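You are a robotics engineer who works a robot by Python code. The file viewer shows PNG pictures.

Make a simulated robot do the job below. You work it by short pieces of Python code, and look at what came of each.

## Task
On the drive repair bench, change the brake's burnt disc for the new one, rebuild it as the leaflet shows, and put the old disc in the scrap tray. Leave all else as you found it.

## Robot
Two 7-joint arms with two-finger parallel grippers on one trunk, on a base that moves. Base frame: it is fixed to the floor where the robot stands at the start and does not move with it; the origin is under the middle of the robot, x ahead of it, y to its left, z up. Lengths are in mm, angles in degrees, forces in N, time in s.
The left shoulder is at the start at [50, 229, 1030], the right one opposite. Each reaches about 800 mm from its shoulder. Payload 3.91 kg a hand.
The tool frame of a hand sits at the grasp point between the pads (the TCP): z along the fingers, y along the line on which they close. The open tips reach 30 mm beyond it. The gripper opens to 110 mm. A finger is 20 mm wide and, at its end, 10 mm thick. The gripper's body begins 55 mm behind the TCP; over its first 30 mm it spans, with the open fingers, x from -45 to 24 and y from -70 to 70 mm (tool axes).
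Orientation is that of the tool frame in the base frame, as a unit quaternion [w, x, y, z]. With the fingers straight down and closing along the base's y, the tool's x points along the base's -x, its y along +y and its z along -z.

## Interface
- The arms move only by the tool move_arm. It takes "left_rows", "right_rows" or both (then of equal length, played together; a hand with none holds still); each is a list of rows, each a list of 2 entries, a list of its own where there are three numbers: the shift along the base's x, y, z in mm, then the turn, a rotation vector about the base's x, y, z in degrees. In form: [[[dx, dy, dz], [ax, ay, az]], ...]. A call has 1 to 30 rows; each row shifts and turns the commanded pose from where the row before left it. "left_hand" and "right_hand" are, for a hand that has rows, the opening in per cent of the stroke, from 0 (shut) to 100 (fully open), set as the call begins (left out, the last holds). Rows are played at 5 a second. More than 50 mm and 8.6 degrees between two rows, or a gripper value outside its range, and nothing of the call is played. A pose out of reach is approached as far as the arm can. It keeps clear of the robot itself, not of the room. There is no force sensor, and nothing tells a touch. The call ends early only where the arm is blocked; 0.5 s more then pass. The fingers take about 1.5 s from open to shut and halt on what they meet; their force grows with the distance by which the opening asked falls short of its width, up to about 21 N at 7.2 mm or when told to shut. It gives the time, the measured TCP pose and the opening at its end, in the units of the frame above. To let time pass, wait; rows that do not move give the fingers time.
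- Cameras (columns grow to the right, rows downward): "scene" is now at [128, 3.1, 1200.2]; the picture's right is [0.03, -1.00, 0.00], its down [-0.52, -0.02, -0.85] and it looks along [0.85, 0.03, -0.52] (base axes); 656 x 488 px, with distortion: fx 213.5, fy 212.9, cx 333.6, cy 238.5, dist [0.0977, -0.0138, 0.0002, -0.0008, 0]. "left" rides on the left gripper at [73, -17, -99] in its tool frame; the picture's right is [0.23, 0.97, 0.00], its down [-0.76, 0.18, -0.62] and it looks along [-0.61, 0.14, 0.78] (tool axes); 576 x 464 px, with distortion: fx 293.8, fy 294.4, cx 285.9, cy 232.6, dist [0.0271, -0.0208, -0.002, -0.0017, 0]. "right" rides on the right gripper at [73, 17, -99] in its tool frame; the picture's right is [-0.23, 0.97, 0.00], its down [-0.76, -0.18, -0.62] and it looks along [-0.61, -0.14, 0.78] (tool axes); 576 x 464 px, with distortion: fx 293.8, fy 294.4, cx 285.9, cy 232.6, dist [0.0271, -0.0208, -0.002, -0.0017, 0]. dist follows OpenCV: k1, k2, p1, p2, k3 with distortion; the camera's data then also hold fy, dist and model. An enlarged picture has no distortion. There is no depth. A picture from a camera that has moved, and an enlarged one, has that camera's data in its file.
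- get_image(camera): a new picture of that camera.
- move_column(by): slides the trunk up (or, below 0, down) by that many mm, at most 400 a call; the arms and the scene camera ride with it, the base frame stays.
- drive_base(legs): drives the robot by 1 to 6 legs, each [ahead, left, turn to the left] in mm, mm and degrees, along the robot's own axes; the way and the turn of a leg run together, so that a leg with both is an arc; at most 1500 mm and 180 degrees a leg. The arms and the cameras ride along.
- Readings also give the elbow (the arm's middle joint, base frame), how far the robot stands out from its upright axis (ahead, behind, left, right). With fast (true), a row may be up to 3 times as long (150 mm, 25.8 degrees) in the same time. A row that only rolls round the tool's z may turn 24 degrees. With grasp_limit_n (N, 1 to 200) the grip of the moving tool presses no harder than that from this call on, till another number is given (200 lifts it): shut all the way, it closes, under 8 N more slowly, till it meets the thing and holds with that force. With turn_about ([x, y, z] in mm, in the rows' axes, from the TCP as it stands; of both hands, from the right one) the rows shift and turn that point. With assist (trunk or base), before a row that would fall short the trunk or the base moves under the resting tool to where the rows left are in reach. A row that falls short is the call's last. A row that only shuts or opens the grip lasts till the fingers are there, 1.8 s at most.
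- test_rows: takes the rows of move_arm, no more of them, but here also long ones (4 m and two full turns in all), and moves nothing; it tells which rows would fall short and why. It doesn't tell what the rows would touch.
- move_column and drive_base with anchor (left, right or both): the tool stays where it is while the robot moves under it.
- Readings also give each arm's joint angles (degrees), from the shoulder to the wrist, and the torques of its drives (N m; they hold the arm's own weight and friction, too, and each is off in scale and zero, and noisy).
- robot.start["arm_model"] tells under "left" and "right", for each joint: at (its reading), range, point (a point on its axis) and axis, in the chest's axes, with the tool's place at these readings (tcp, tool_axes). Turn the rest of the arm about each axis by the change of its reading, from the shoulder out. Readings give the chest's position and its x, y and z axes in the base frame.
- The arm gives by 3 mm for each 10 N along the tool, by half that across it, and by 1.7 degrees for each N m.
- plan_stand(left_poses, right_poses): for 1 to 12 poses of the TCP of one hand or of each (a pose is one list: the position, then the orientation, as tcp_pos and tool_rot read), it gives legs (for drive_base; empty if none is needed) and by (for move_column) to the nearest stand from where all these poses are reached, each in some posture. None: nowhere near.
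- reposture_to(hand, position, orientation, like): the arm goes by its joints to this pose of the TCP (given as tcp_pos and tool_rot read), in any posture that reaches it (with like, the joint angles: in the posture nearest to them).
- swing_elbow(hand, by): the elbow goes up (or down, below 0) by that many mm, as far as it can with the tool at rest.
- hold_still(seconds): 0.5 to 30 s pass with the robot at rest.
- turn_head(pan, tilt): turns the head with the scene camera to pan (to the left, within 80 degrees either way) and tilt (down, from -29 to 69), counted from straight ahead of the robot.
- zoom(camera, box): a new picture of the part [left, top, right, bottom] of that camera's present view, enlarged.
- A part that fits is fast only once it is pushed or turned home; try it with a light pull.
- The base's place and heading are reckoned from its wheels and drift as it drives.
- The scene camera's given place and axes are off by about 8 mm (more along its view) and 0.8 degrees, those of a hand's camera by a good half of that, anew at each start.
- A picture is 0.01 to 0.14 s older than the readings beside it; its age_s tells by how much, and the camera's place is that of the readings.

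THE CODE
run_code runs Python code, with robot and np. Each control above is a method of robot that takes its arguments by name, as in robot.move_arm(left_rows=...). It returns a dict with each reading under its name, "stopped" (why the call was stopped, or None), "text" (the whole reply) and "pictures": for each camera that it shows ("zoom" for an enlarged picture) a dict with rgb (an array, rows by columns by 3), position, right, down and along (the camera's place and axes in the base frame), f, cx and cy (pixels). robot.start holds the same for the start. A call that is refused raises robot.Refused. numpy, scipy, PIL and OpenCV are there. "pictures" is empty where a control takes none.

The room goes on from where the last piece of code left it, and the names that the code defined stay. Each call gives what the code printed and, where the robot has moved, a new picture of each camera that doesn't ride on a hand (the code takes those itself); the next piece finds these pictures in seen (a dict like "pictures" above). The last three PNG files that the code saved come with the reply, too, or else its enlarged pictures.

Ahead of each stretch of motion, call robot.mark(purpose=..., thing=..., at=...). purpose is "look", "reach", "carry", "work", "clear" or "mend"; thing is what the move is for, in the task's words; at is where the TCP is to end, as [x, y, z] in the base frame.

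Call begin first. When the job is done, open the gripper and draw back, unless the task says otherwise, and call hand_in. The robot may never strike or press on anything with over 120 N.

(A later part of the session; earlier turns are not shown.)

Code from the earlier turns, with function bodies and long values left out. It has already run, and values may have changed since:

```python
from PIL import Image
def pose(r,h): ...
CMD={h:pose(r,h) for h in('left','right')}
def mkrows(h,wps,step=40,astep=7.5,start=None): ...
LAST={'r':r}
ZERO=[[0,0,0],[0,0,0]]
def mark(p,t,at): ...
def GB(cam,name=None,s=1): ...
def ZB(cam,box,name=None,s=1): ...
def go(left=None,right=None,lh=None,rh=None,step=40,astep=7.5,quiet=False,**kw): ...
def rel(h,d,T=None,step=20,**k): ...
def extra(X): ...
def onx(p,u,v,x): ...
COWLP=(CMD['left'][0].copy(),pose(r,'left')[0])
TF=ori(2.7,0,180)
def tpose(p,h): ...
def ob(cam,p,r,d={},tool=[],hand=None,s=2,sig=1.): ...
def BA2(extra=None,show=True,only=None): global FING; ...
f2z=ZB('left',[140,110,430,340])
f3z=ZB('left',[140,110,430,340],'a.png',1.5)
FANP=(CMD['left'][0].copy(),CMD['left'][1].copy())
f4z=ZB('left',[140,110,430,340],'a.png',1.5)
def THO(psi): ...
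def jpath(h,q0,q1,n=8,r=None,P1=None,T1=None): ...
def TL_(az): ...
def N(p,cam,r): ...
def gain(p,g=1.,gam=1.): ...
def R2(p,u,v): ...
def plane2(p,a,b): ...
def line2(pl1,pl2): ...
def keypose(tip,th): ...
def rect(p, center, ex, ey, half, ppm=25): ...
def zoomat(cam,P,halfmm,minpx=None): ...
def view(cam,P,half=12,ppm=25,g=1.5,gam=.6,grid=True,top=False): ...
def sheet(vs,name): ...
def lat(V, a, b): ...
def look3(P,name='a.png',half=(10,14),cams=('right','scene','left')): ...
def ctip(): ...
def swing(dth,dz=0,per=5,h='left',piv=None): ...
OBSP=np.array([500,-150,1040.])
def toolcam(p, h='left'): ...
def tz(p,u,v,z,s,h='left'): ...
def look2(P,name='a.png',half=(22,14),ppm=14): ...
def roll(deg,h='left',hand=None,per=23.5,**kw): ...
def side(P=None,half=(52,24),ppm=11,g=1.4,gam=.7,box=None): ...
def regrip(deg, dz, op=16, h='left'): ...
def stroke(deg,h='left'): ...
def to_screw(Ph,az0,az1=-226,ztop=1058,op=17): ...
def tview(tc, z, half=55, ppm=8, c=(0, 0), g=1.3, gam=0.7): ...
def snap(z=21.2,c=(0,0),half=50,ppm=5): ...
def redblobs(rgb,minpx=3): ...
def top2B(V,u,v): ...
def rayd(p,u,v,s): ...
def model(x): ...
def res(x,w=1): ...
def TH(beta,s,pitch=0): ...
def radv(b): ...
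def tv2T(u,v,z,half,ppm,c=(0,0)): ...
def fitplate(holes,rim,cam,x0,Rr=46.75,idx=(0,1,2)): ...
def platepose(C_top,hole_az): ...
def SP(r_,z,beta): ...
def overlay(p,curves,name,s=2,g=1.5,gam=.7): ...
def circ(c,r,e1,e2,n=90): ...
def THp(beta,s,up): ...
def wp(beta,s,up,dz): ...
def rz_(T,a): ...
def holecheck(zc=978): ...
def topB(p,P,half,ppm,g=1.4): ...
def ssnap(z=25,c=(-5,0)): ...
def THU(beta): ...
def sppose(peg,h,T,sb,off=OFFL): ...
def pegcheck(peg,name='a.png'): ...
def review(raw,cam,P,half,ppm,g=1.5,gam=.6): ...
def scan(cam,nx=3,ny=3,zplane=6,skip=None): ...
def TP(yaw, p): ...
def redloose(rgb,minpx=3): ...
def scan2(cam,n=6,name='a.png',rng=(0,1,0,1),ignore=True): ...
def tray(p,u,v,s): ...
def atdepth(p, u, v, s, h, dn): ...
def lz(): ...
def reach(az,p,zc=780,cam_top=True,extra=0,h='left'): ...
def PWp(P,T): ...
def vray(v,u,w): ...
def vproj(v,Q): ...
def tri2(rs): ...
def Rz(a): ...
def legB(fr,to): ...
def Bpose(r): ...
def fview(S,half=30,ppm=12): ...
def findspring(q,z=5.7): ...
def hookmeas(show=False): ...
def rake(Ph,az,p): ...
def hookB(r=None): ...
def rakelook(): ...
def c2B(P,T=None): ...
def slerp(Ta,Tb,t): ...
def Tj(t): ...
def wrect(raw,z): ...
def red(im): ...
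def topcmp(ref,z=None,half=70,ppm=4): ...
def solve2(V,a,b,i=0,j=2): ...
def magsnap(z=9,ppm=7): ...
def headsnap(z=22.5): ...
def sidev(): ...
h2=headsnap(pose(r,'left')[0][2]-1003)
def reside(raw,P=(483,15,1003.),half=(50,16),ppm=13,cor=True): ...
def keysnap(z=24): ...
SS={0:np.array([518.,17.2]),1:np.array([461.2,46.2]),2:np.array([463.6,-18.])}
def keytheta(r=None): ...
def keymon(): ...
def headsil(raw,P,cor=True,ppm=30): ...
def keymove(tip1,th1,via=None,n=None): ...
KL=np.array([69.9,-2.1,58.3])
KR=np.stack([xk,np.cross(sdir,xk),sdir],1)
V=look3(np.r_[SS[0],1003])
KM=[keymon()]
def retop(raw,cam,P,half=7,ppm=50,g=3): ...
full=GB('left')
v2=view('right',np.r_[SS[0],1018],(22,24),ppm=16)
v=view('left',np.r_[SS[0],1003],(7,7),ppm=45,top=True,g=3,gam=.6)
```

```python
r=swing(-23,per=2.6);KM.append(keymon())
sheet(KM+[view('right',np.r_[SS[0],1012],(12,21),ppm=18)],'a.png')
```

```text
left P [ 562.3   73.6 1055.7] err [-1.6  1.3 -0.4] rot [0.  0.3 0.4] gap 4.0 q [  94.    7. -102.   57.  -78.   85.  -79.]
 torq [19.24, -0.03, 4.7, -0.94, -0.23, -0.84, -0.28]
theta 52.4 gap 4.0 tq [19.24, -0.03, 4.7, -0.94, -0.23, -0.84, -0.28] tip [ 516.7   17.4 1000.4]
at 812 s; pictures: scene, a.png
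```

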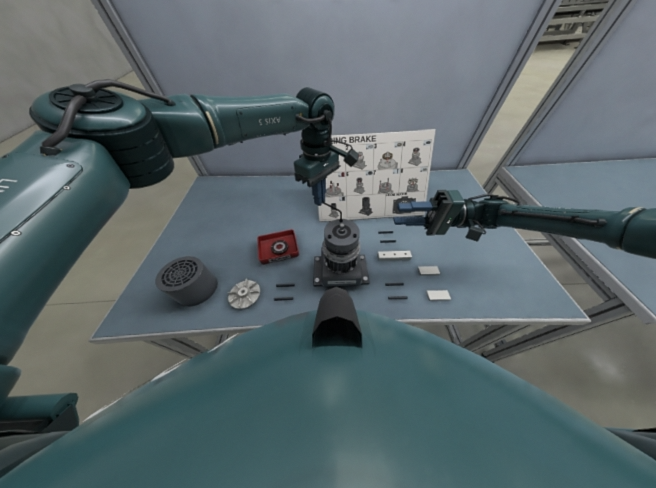

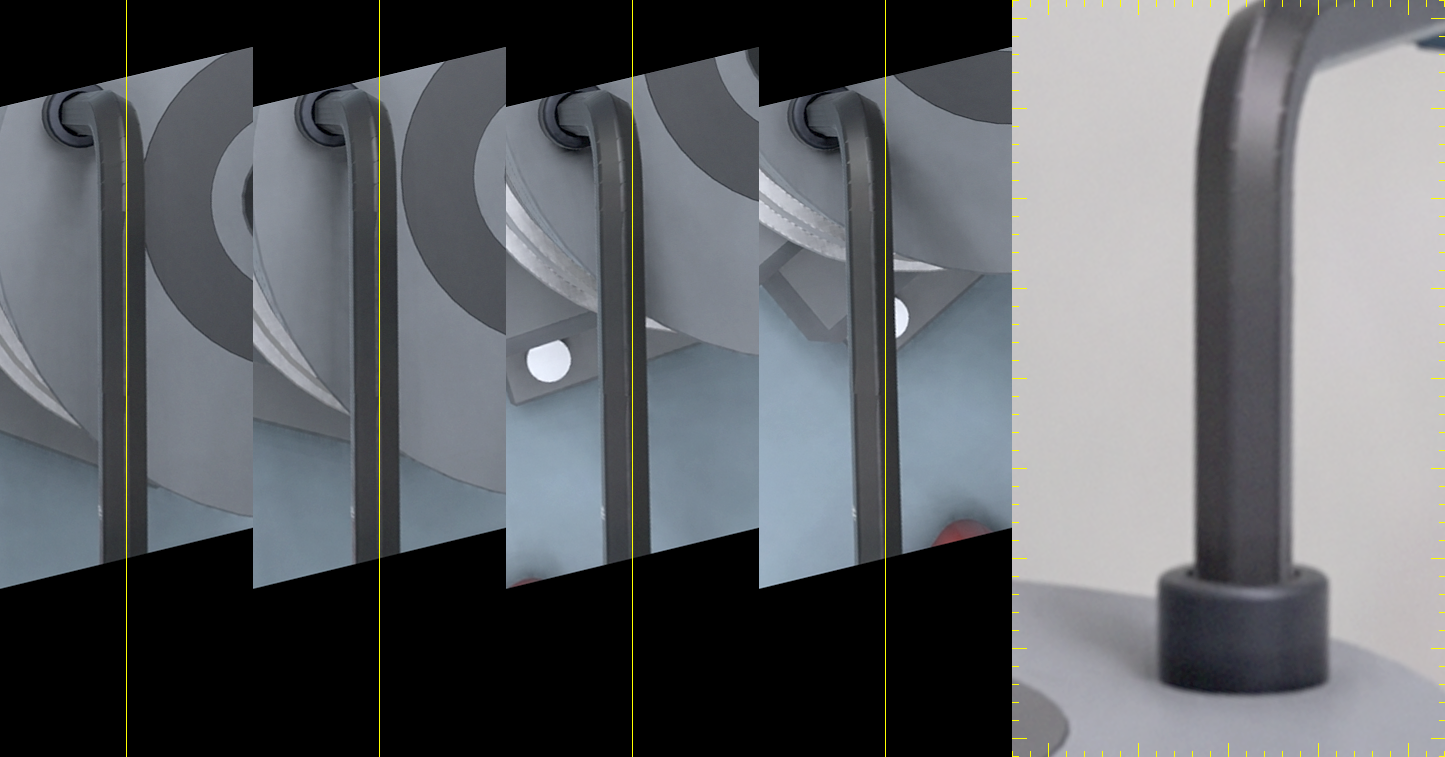

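```python
r=swing(-13,per=2.2);KM.append(keymon())
sheet(KM[-4:]+[view('right',np.r_[SS[0],1012],(12,21),ppm=18)],'a.png')
```

```text
left P [ 573.3   62.9 1055. ] err [-2.   2.4 -1.1] rot [0.2 0.1 0.3] gap 4.5 q [  93.    3. -102.   50.  -78.   87.  -95.]
 torq [18.76, -1.0, 4.23, -0.78, 0.19, -1.22, -0.43]
theta 39.3 gap 4.5 tq [18.76, -1.0, 4.23, -0.78, 0.19, -1.22, -0.43] tip [516.2  18.7 999.5]
at 814 s; pictures: scene, a.png
```

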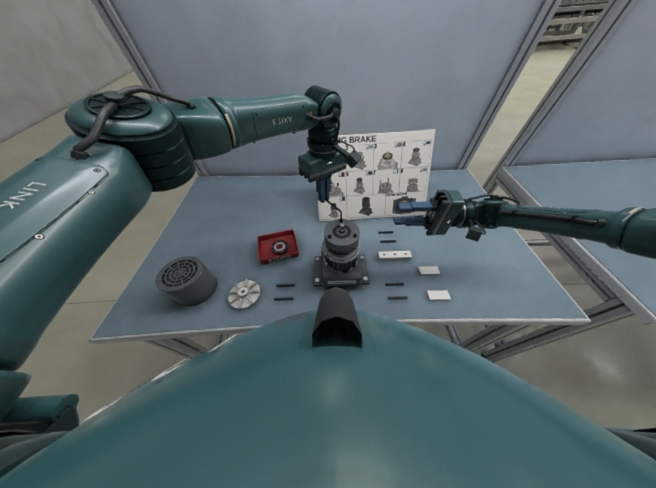

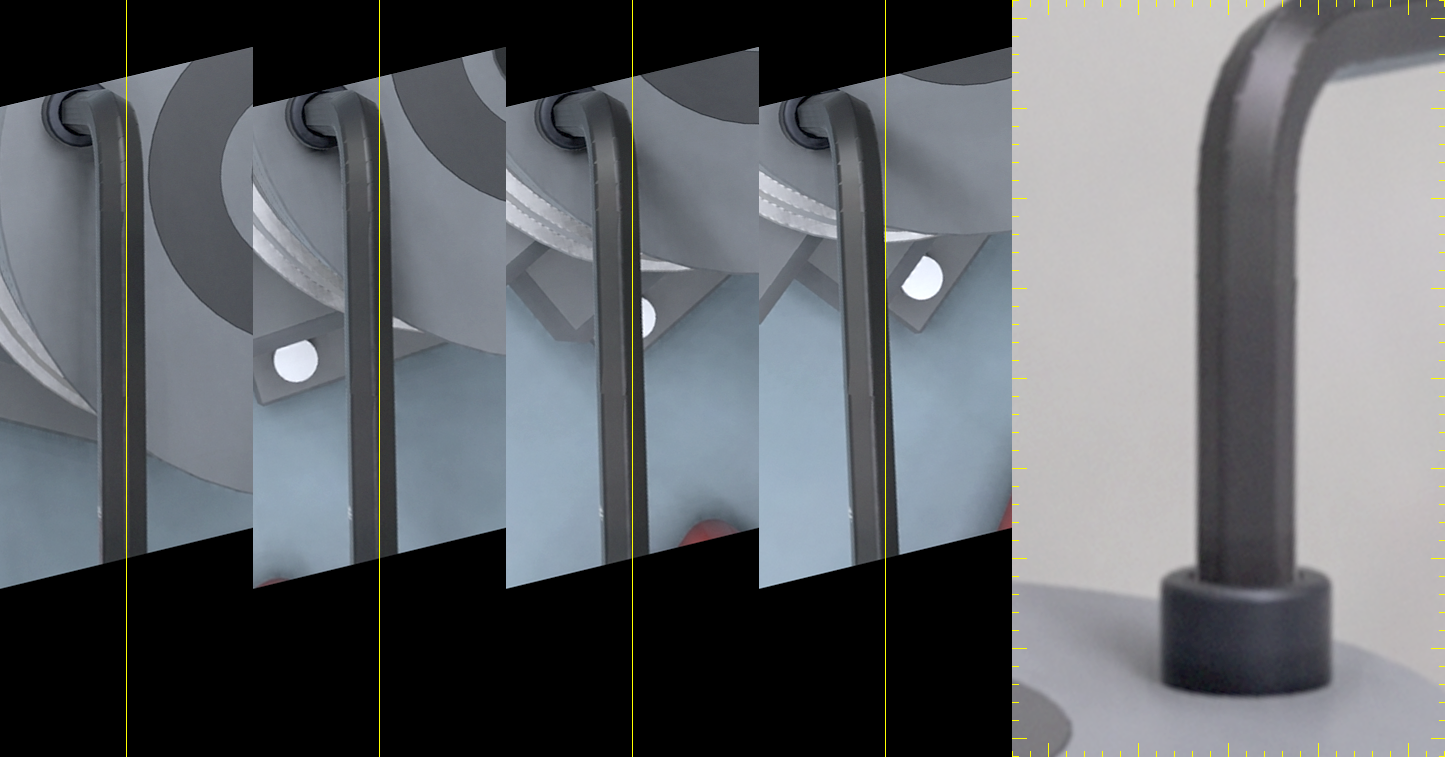

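```python
r=swing(6.5,per=2.2);KM.append(keymon())
mark('carry','hex key (to the right hand)',keypose((400,-30,1045),30)[0])
r=rel('left',[0,0,13],step=4);KM.append(keymon())
tb=pose(r,'left');tb=tb[0]+tb[1]@KL
sheet(KM[-1:]+[view('left',np.r_[SS[0],1003],(12,14),ppm=25,top=True),view('right',tb+[0,0,3],(10,14)),view('scene',tb+[0,0,3],(7,14))],'a.png')
TH_=30;KT0=np.array([400,-30,1045.]);G_=KT0+[0,0,33]+36*radv(TH_);TRg=THO(100);PRg=G_-26*TRg[:,2]
wl=[keypose(ctip()+[0,0,28],46),keypose(KT0,TH_)]
wr=[(PRg-60*TRg[:,2],TRg),(PRg,TRg)]
a,_=mkrows('left',wl,step=1e3,astep=170);b,_=mkrows('right',wr,step=1e3,astep=170)
print(robot.test_rows(left_rows=a+[ZERO],right_rows=[ZERO]+b)['text'],PRg)
```

```text
left P [ 570.7   66.5 1055.1] err [ 0.8 -0.2 -1. ] rot [ 0.2 -0.1 -0. ] gap 4.3 q [  93.    5. -102.   54.  -78.   86.  -88.]
 torq [17.78, 0.46, 3.36, -0.07, 0.59, 0.41, 0.0]
theta 45.5 gap 4.3 tq [17.78, 0.46, 3.36, -0.07, 0.59, 0.41, 0.0] tip [518.9  16.5 999.3]
left P [ 568.8   67.5 1066.8] err [-1.   0.8 -2.3] rot [ 0.3  0.1 -0.3] gap 4.3 q [  94.    5. -102.   54.  -78.   87.  -88.]
theta 45.2 gap 4.3 tq [19.4, 1.67, 4.38, -0.4, 0.23, 0.17, 0.08] tip [ 516.7   17.8 1011.1]
every row is in reach [ 435.7  -37.6 1078. ]
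at 816 s; pictures: scene, a.png
```

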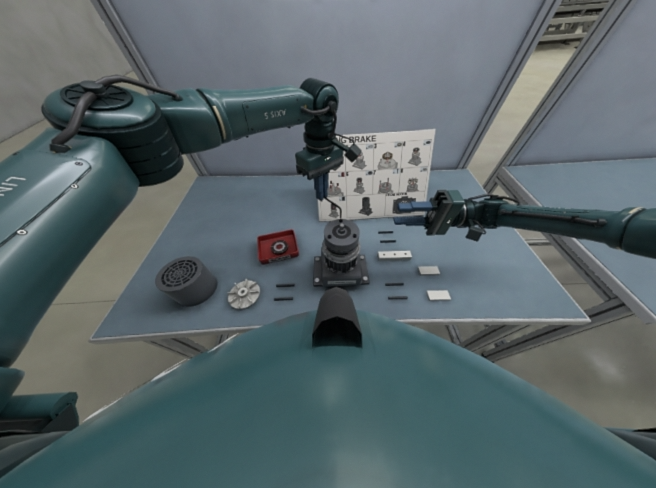

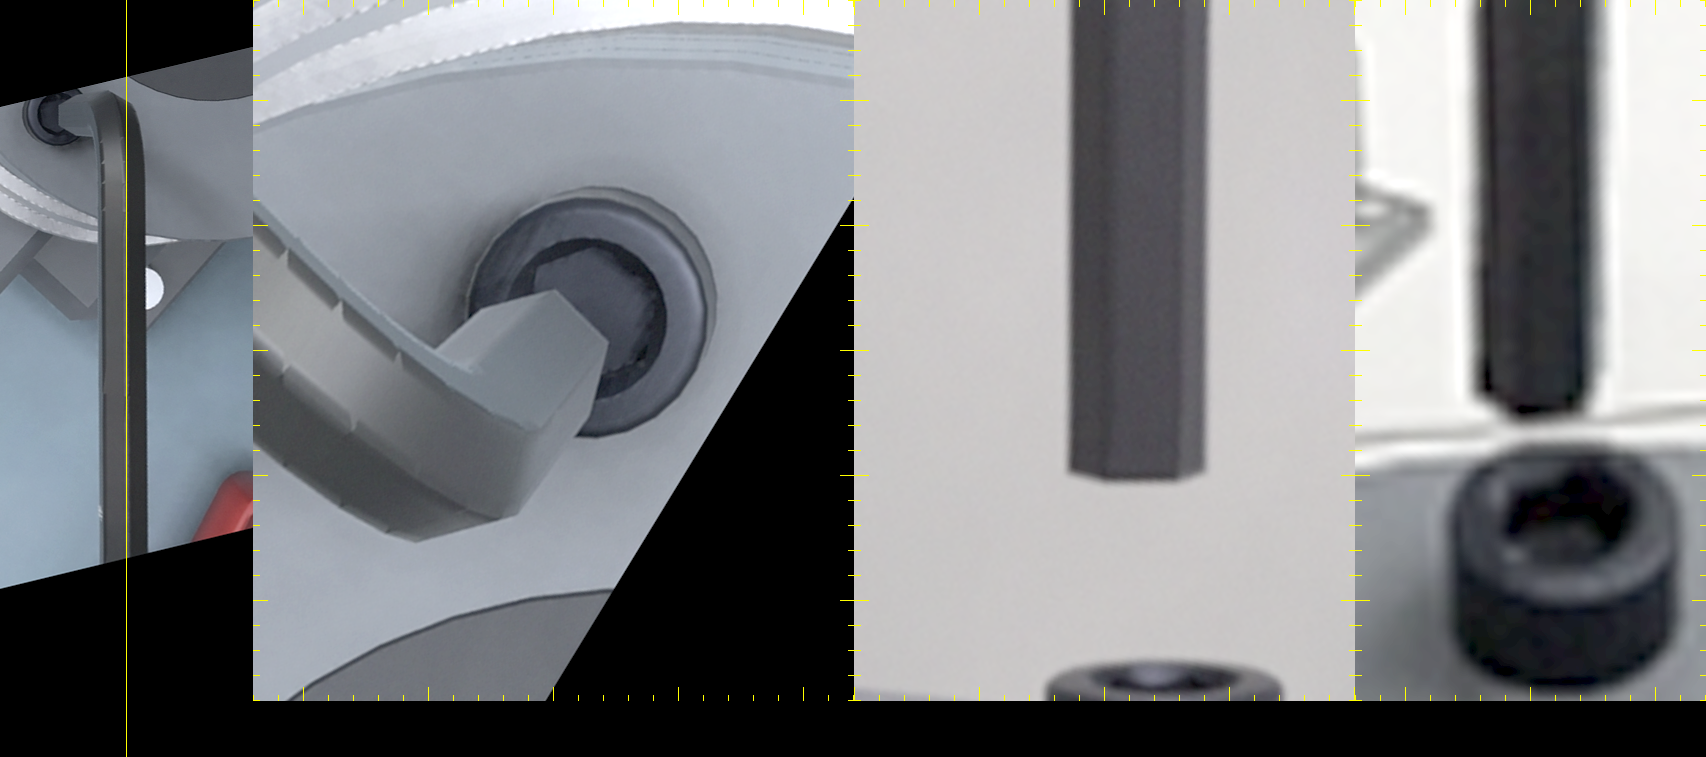

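```python
wl=[(*keypose(ctip()+[-3,0,27],45),20),(*keypose(KT0,TH_),25)]
wr=[(PRg-40*TRg[:,2],TRg,14)]
r=go(left=wl,right=wr,rh=20)
Pl,Tl=pose(r,'left');Pr,Tr=pose(r,'right')
def keyline(r=None):
    P,T=pose(r or LAST['r'],'left');tip=P+T@KL;K=T@KR;bend=tip-33*K[:,2];return tip,bend,bend-88*K[:,0]
print([np.round(Tr.T@(k-Pr),1) for k in keyline()])
V=[view('right',G_,half=45,ppm=8),view('scene',G_,half=55,ppm=7)];sheet(V,'a.png');sheet([keysnap(23)],'b.png')
```

```text
left P [ 463.8    5.5 1098.1] err [ 0.4  0.9 -2.4] rot [ 0.2  0.2 -0.1] gap 4.3 q [ 100.    6. -100.   80.  -75.   87.  -79.]
right P [ 442.5  -77.2 1079.4] err [-0.1 -0.2  1.4] rot [-0.1  0.2  0.1] gap 21.8 q [  80.   51. -110.   90.   10.   62.  148.]
[array([ 33.1, -36.7,  55.1]), array([33. , -3.7, 55. ]), array([-49.7,  -3.6,  84.8])]
at 818 s; pictures: scene, a.png, b.png
```

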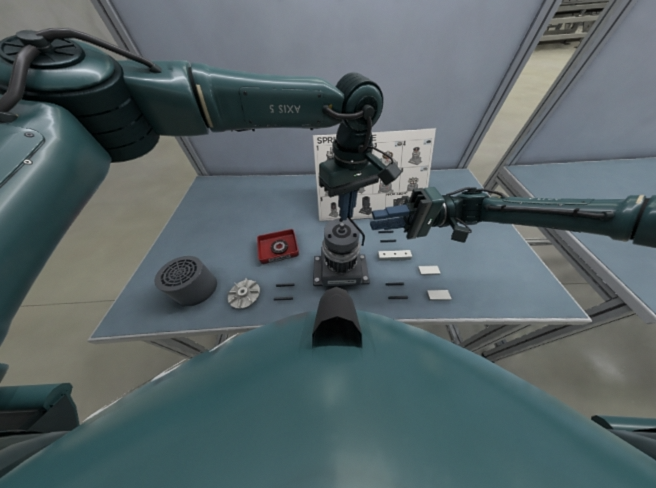

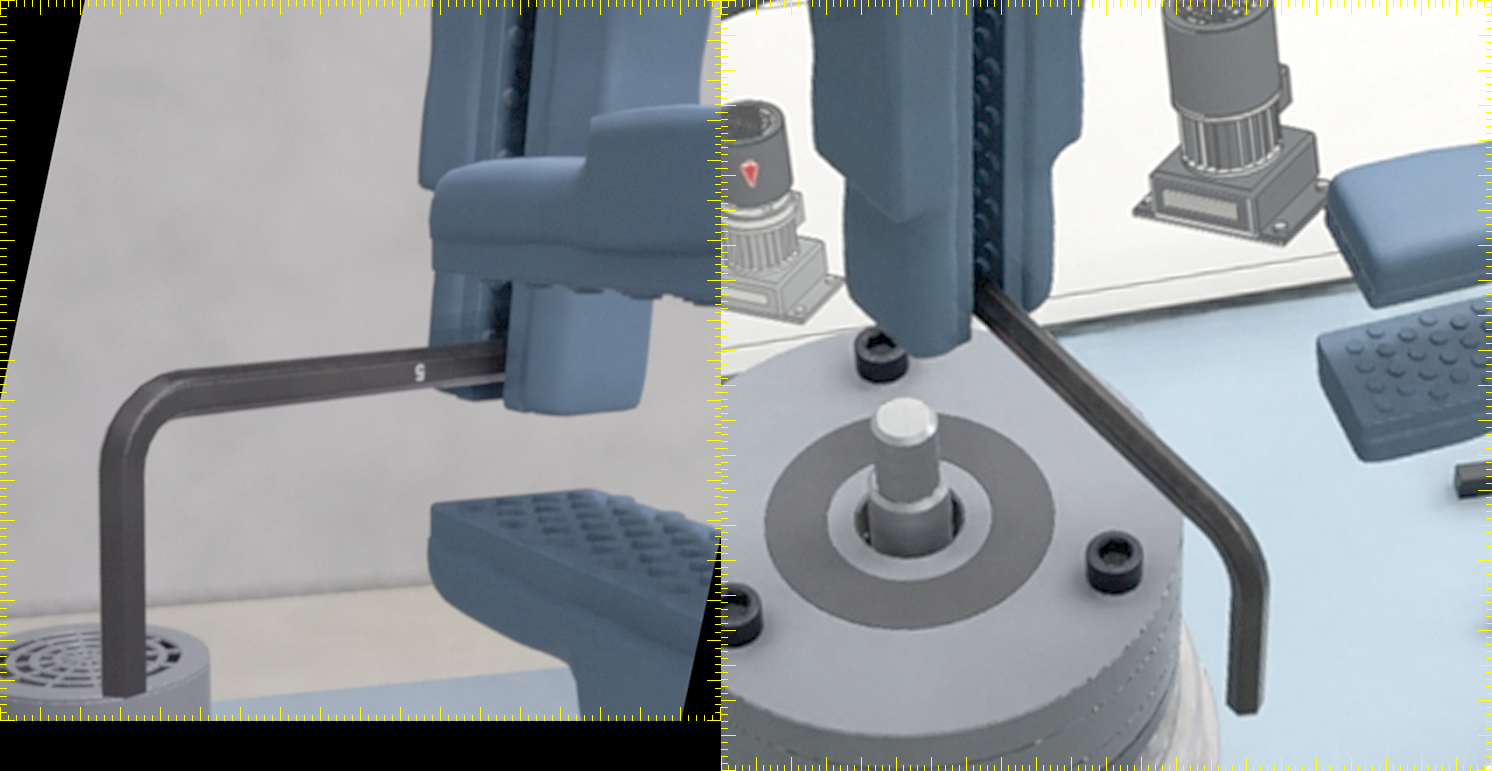

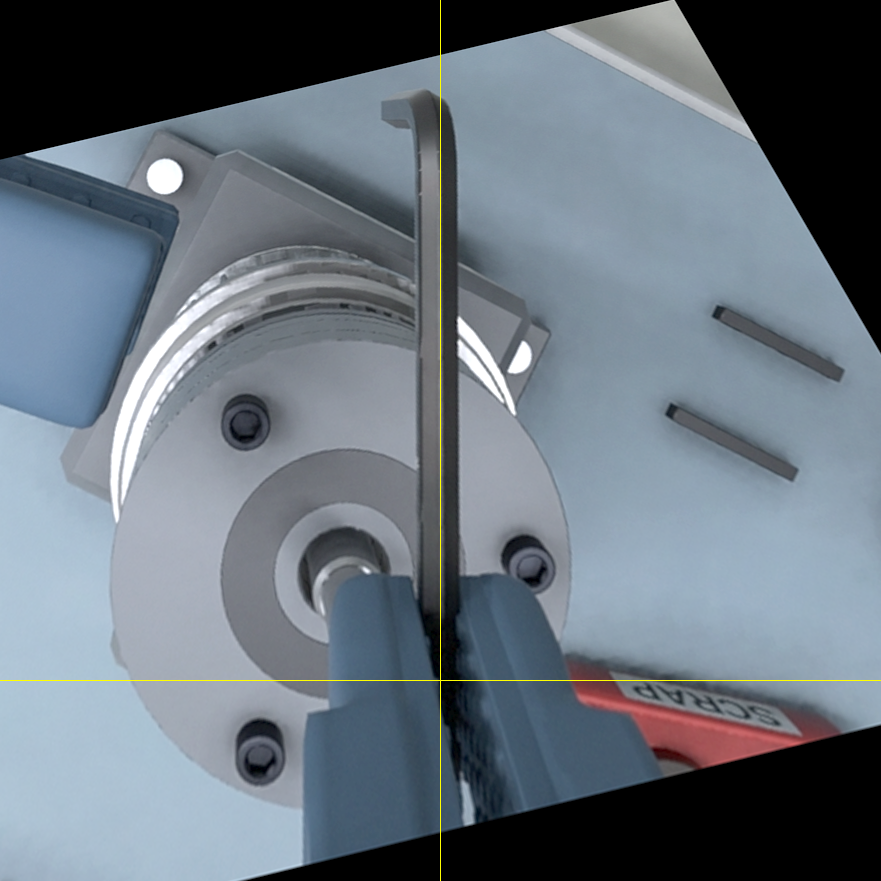

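```python
Pc,Tc=CMD['right'];mark('reach','hex key',Pc+Tr@np.array([0,-3.6,42.6]))
r=go(right=[(Pc+Tr@np.array([0,-3.6,22]),None,15),(Pc+Tr@np.array([0,-3.6,42.6]),None,10)])
Pl,Tl=pose(r,'left');Pr,Tr=pose(r,'right')
print([np.round(Tr.T@(k-Pr),1) for k in keyline()])
V=[view('right',G_,half=40,ppm=9),view('scene',G_,half=35,ppm=11)];sheet(V,'a.png');sheet([keysnap(23)],'b.png')
```

```text
right P [ 435.8  -34.8 1075.5] err [0.7 0.3 1.1] rot [-0.1  0.2 -0.1] gap 21.8 q [  78.   47. -109.   92.   10.   55.  147.]
[array([ 33.7, -32.9,  12.1]), array([33.7,  0.1, 11.9]), array([-48.9,   0.1,  42.1])]
at 819 s; pictures: scene, a.png, b.png
```

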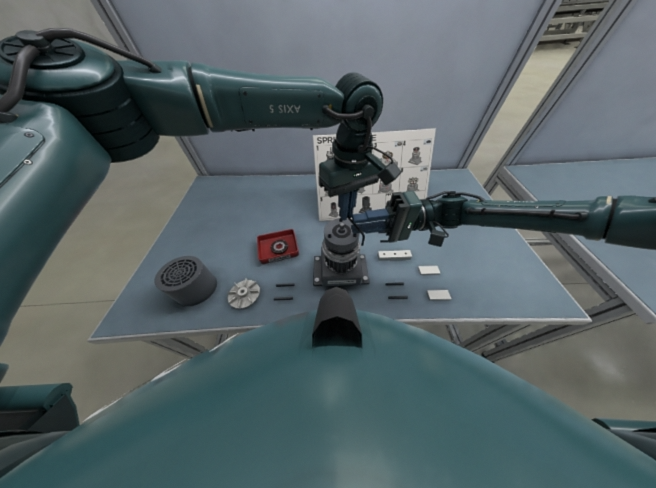

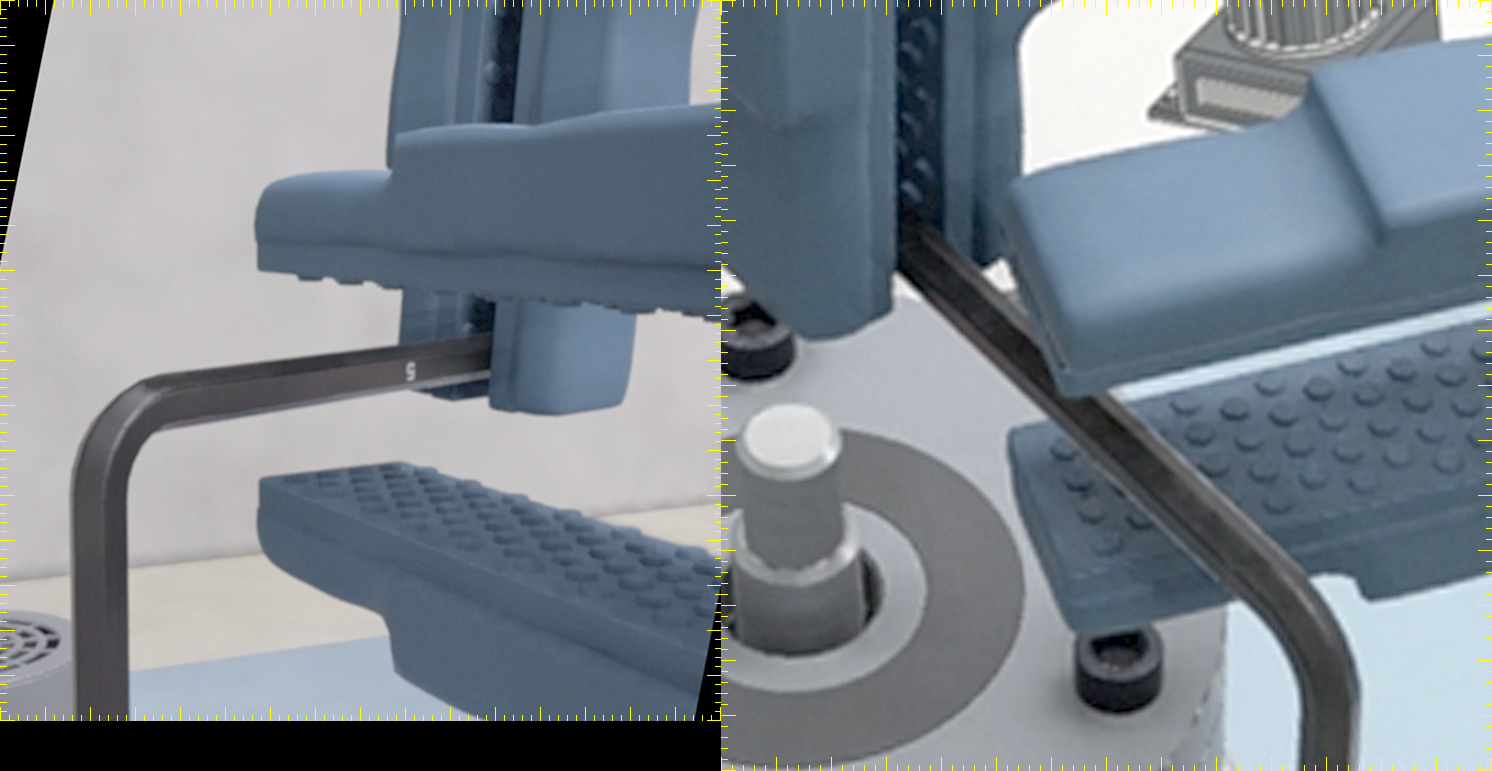

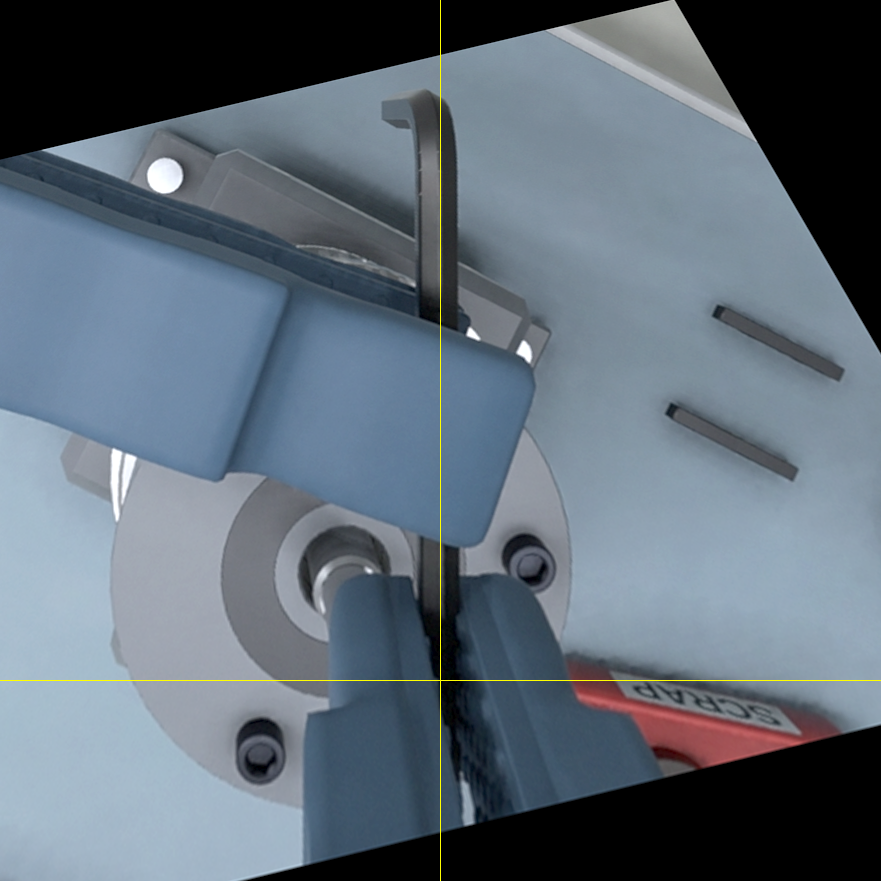

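```python
r=go(right=[(None,None)],rh=0,grasp_limit_n=200);assert 3.5<r['right_finger_gap']<6
Pr,Tr=pose(r,'right');KR2=[Tr.T@(k-Pr)+[0,0,1.7] for k in keyline()];print(KR2)
mark('clear','hex key',CMD['left'][0]+[0,0,40])
go(left=[(None,None)],lh=22,quiet=True)
r=rel('left',[0,6,40],step=20);print(r['right_finger_gap'])
print(FANP,COWLP)
ims=[]
for n in['f0','f1z','f2z','f3z','f4z','c6z']:
    x=globals()[n];P_,T_=tpose(x,'left');print(n,P_.round(1),T_[:,0].round(2),x['f'])
for n in['f1s','f2s','f3s','zr1','c1s','c2s','c3s','c4s','cs','c5','c1','c1z','c2z','c3z','c4z']:
    x=globals()[n];print(n,x['position'].round(1),x['f'])
V=[view('right',G_,half=40,ppm=9),view('scene',G_,half=55,ppm=7)];sheet(V,'a.png')
```

```text
right P [ 435.8  -34.8 1075.4] err [0.7 0.3 1. ] rot [-0.1  0.2 -0.1] gap 5.2 q [  78.   47. -109.   92.   10.   55.  147.]
[array([ 33.8, -32.6,  13.7]), array([33.8,  0.4, 13.6]), array([-48.9,   0.4,  43.7])]
left P [ 462.7   12.3 1138.3] err [-0.6  1.7 -2.2] rot [-0.   0.4 -0.1] gap 24.2 q [104.   7. -97.  79. -73.  91. -80.]
5.2
(array([401.2, 304.2, 835.2]), array([[ 1.,  0.,  0.],
       [ 0., -1.,  0.],
       [ 0.,  0., -1.]])) (array([420., 450., 887.]), array([420.5, 449.3, 889.8]))
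f0 [ 206.3   23.5 1315.4] [ 0.2 -0.2  0.9] 1100.6
f1z [ 479.9   15.3 1063.7] [ 1.   0.1 -0. ] 586.6
f2z [ 484.3   14.8 1035.1] [ 1.   0.1 -0. ] 586.6
f3z [ 483.3   14.7 1043.7] [ 1.   0.1 -0. ] 586.6
f4z [399.9 304.3 835.1] [ 1.   0.1 -0. ] 586.6
c6z [419.6 448.9 888.8] [ 1. -0. -0.] 448.3
f1s [ 124.2   23.2 1406.8] 1394.0
f2s [ 124.2   23.2 1406.7] 1394.0
f3s [ 124.3   23.6 1406.8] 1394.0
zr1 [ 115.7   25.8 1411.2] 1463.7
c1s [ 124.1   23.8 1406.9] 702.3
c2s [ 124.3   23.6 1406.9] 1611.1
c3s [ 124.    22.7 1406.9] 1607.3
c4s [ 124.4   23.2 1406.9] 997.0
cs [ 115.7   24.3 1411.9] 1392.6
c5 [ 124.1   23.3 1408.8] 927.2
c1 [ 554.4   23.5 1181.7] 293.8
c1z [ 554.4   23.5 1181.7] 531.9
c2z [ 554.6   32.  1167.6] 586.6
c3z [ 554.1   33.  1123.9] 448.3
c4z [ 554.4   32.2 1140.9] 448.3
at 822 s; pictures: scene, a.png
```

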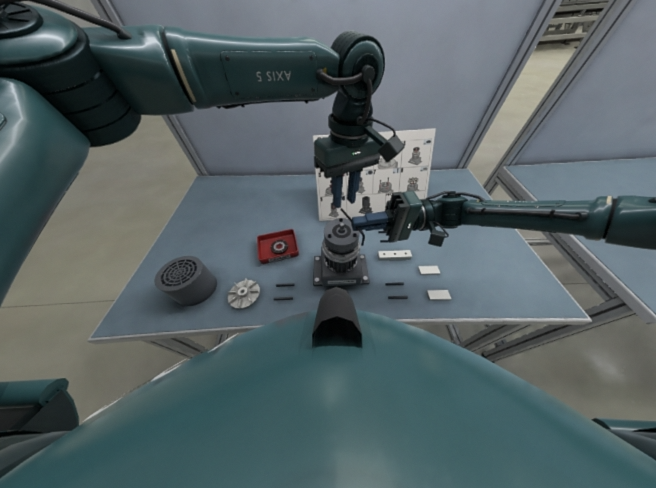

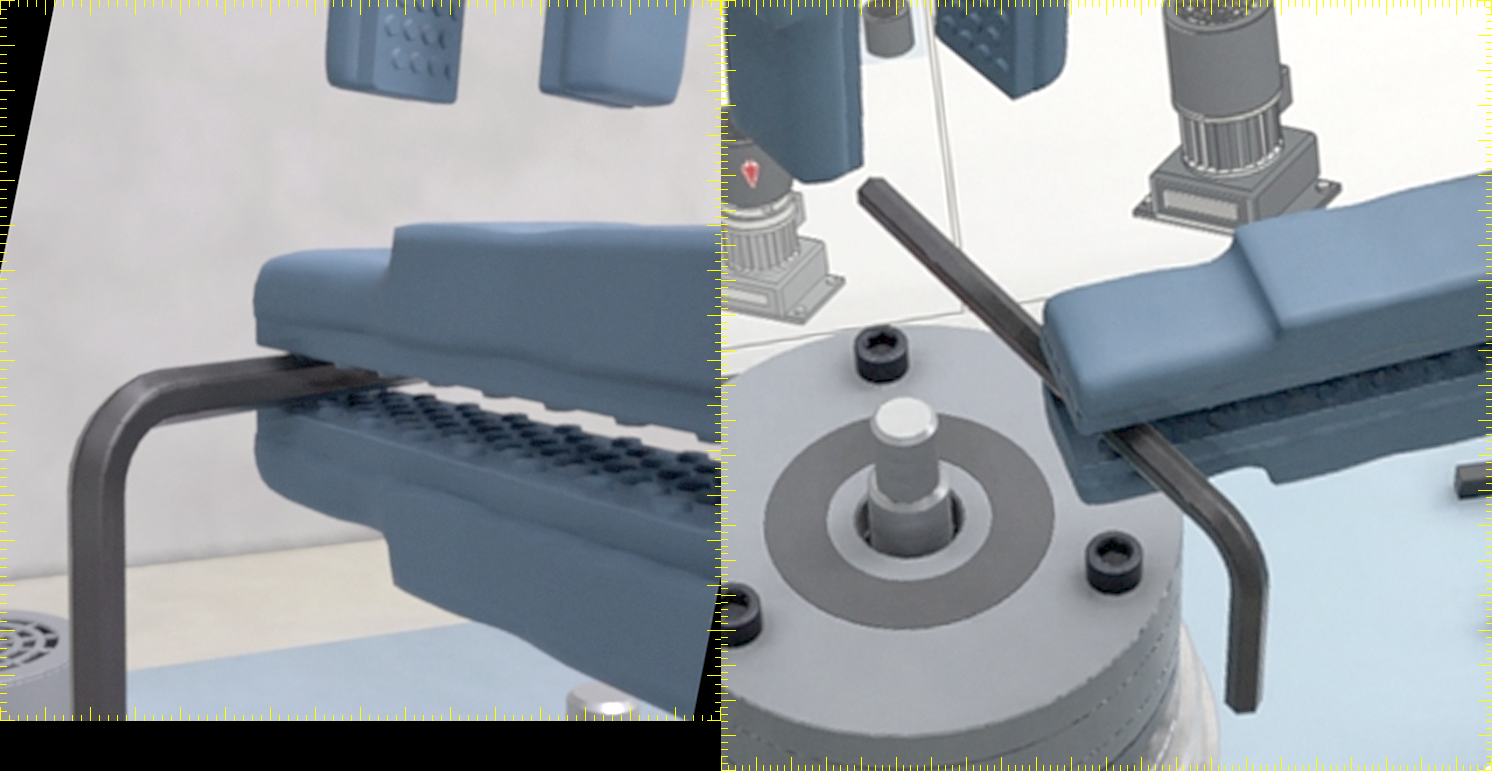

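```python
mark('reach','fan',FANP[0])
wl=[((445,130,1085),TL_(-100)),((415,265,965),TL_(-35)),((401,303,885),TF)]
wr=[((455,-100,1072),THO(96),14),(OBSP,THO(90),12)]
r=go(left=wl,right=wr,lh=92,astep=8.4)
Pl,Tl=pose(r,'left')
def fansnap(z,half=55,ppm=7):
    raw=ZB('left',[140,45,430,278]);I=Image.fromarray(tview(toolcam(raw),z,half=half,ppm=ppm,g=1.0,gam=1));return dict(I=I,raw=raw)
def oldsnap(x,z,half=55,ppm=7): return dict(I=Image.fromarray(tview(toolcam(x),z,half=half,ppm=ppm,g=1.0,gam=1)))
sheet([fansnap(Pl[2]-823.4),oldsnap(f4z,11.7)],'a.png');sheet([oldsnap(f2z,11.7),oldsnap(f3z,11.7)],'b.png')
```

```text
left P [400.5 303.3 883.7] err [-0.5  0.3 -1.3] rot [-0.3 -0.2 -0.2] gap 100.7 q [  84.   54. -121.  106. -105.   57.   60.]
right P [ 500.  -150.4 1039.6] err [ 0.  -0.4 -0.4] rot [-0.1  0.1 -0.2] gap 5.2 q [  73.   51. -108.   72.   12.   70.  145.]
at 826 s; pictures: scene, a.png, b.png
```

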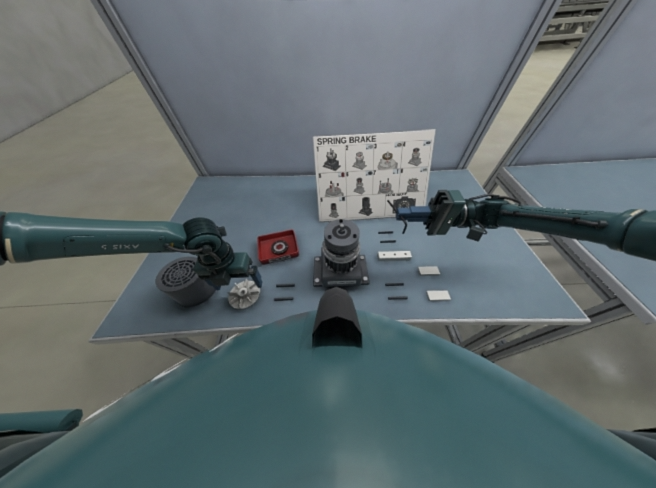

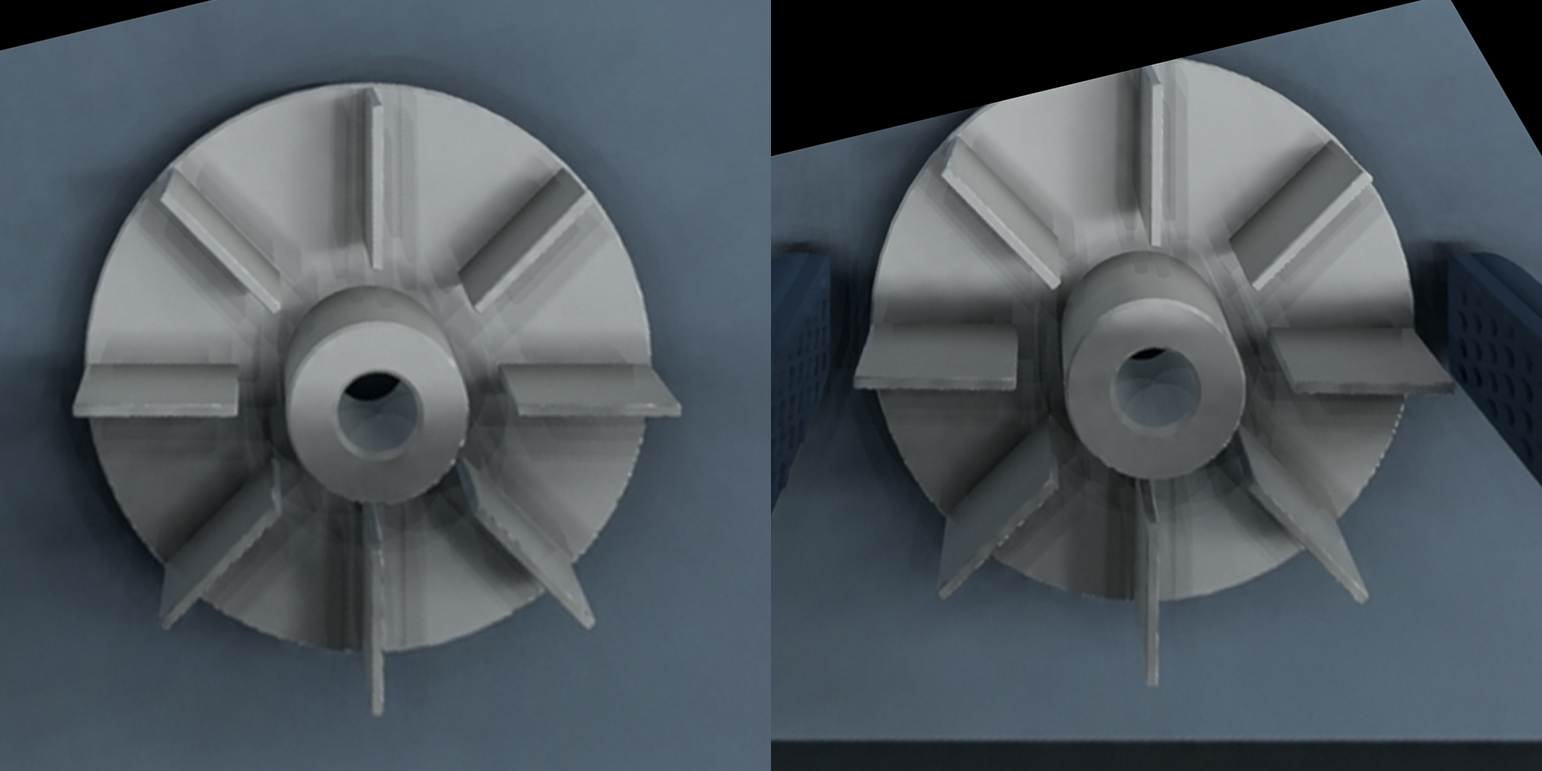

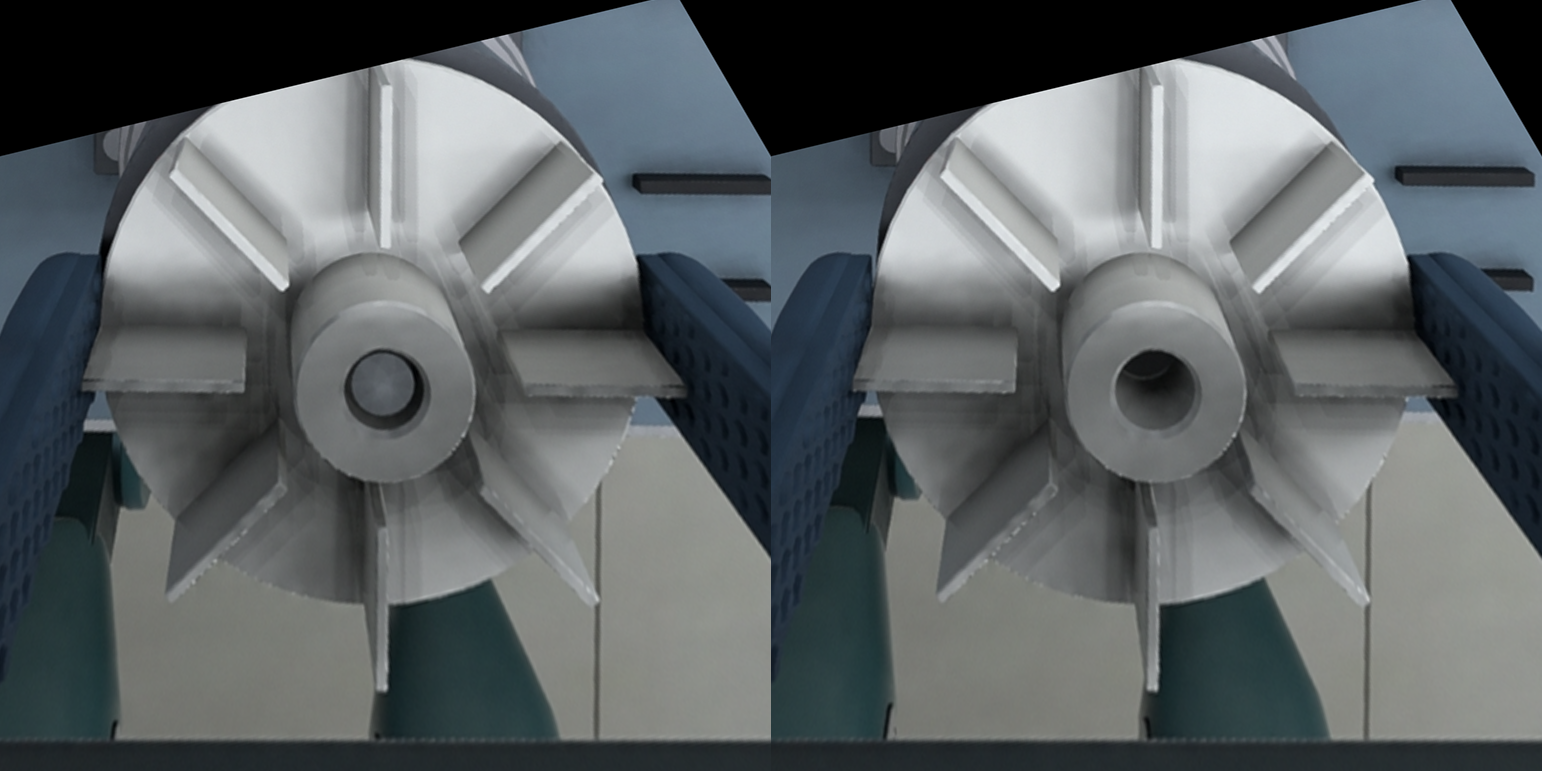

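```python
P=CMD['left'][0]
r=go(left=[(P+[-2.2,1.1,-22],None,15),(P+[-2.2,1.1,-47.5],None,12)])
sheet([fansnap(11.7),oldsnap(f4z,11.7)],'a.png')
```

```text
left P [397.8 304.8 833.6] err [-1.   0.7 -3.9] rot [-0.2 -0.3 -0.5] gap 100.7 q [  80.   50. -124.  100. -108.   51.   60.]
at 827 s; pictures: scene, a.png
```

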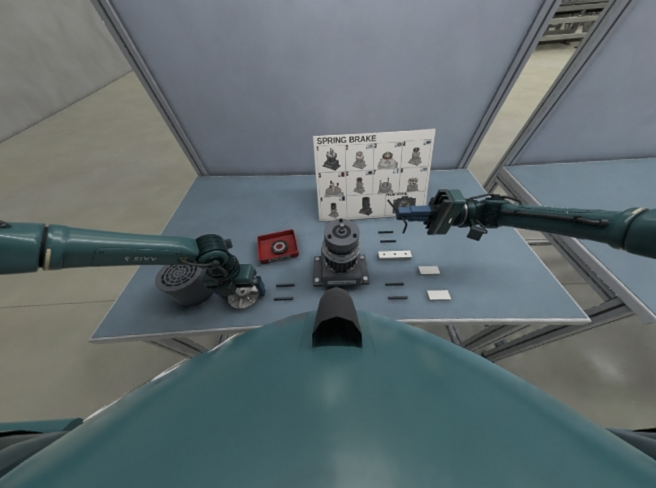

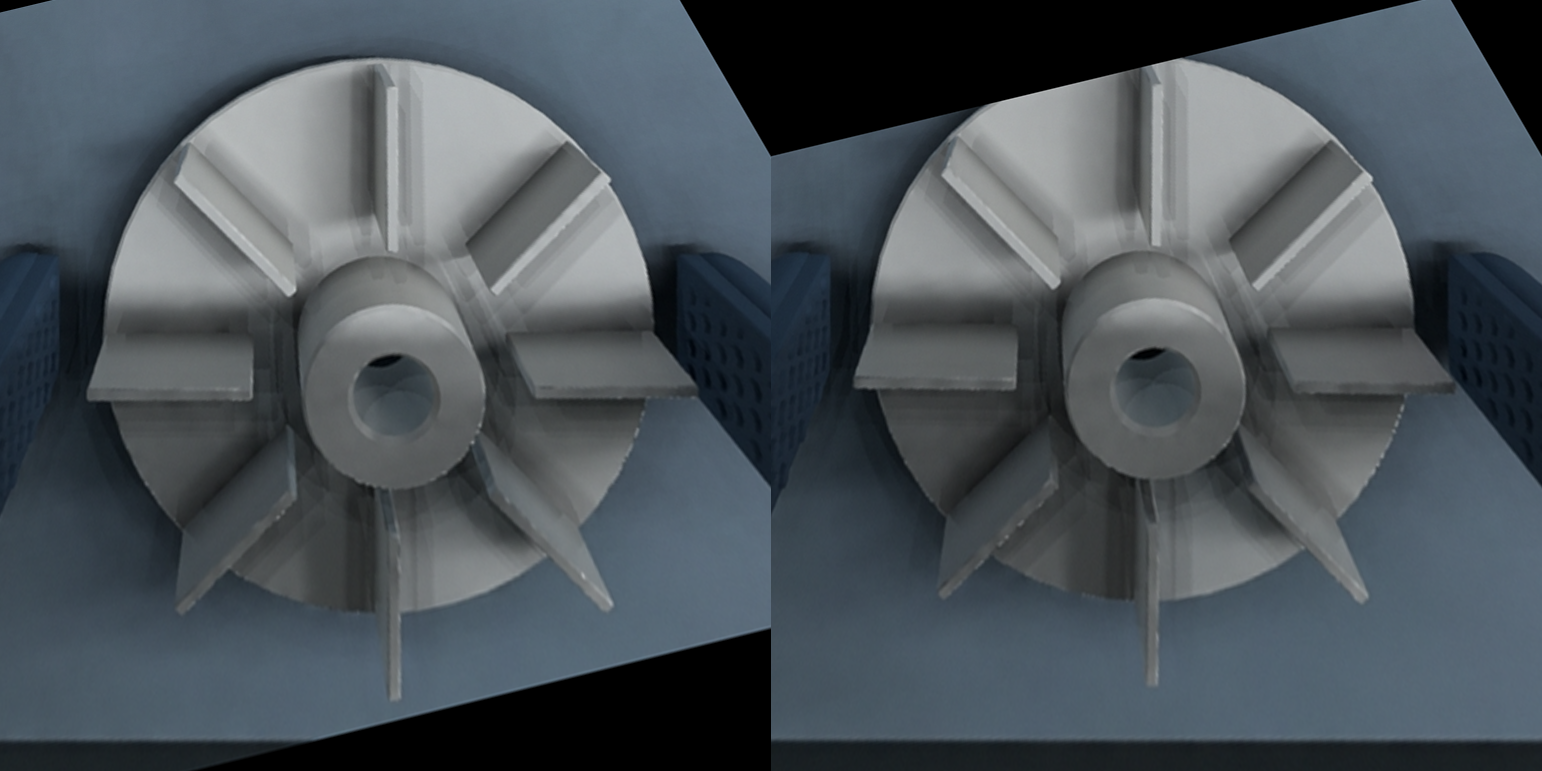

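```python
r=rel('left',[0,-.7,0],quiet=True)
r=go(left=[(None,None)],lh=0,grasp_limit_n=200)
mark('carry','fan',(483,14.6,1033))
r=rel('left',[0,0,25],step=12)
fg=fansnap(10.5);sheet([fg,oldsnap(f3z,11.7)],'a.png')
```

```text
left P [398.1 304.5 835.5] err [-0.7  1.1 -2. ] rot [-0.2 -0.1 -0.4] gap 87.3 q [  80.   50. -124.  100. -107.   51.   60.]
left P [397.6 304.5 858.5] err [-1.2  1.1 -4. ] rot [ 0.   0.  -0.4] gap 87.3 q [  82.   52. -123.  104. -106.   54.   60.]
at 830 s; pictures: scene, a.png
```

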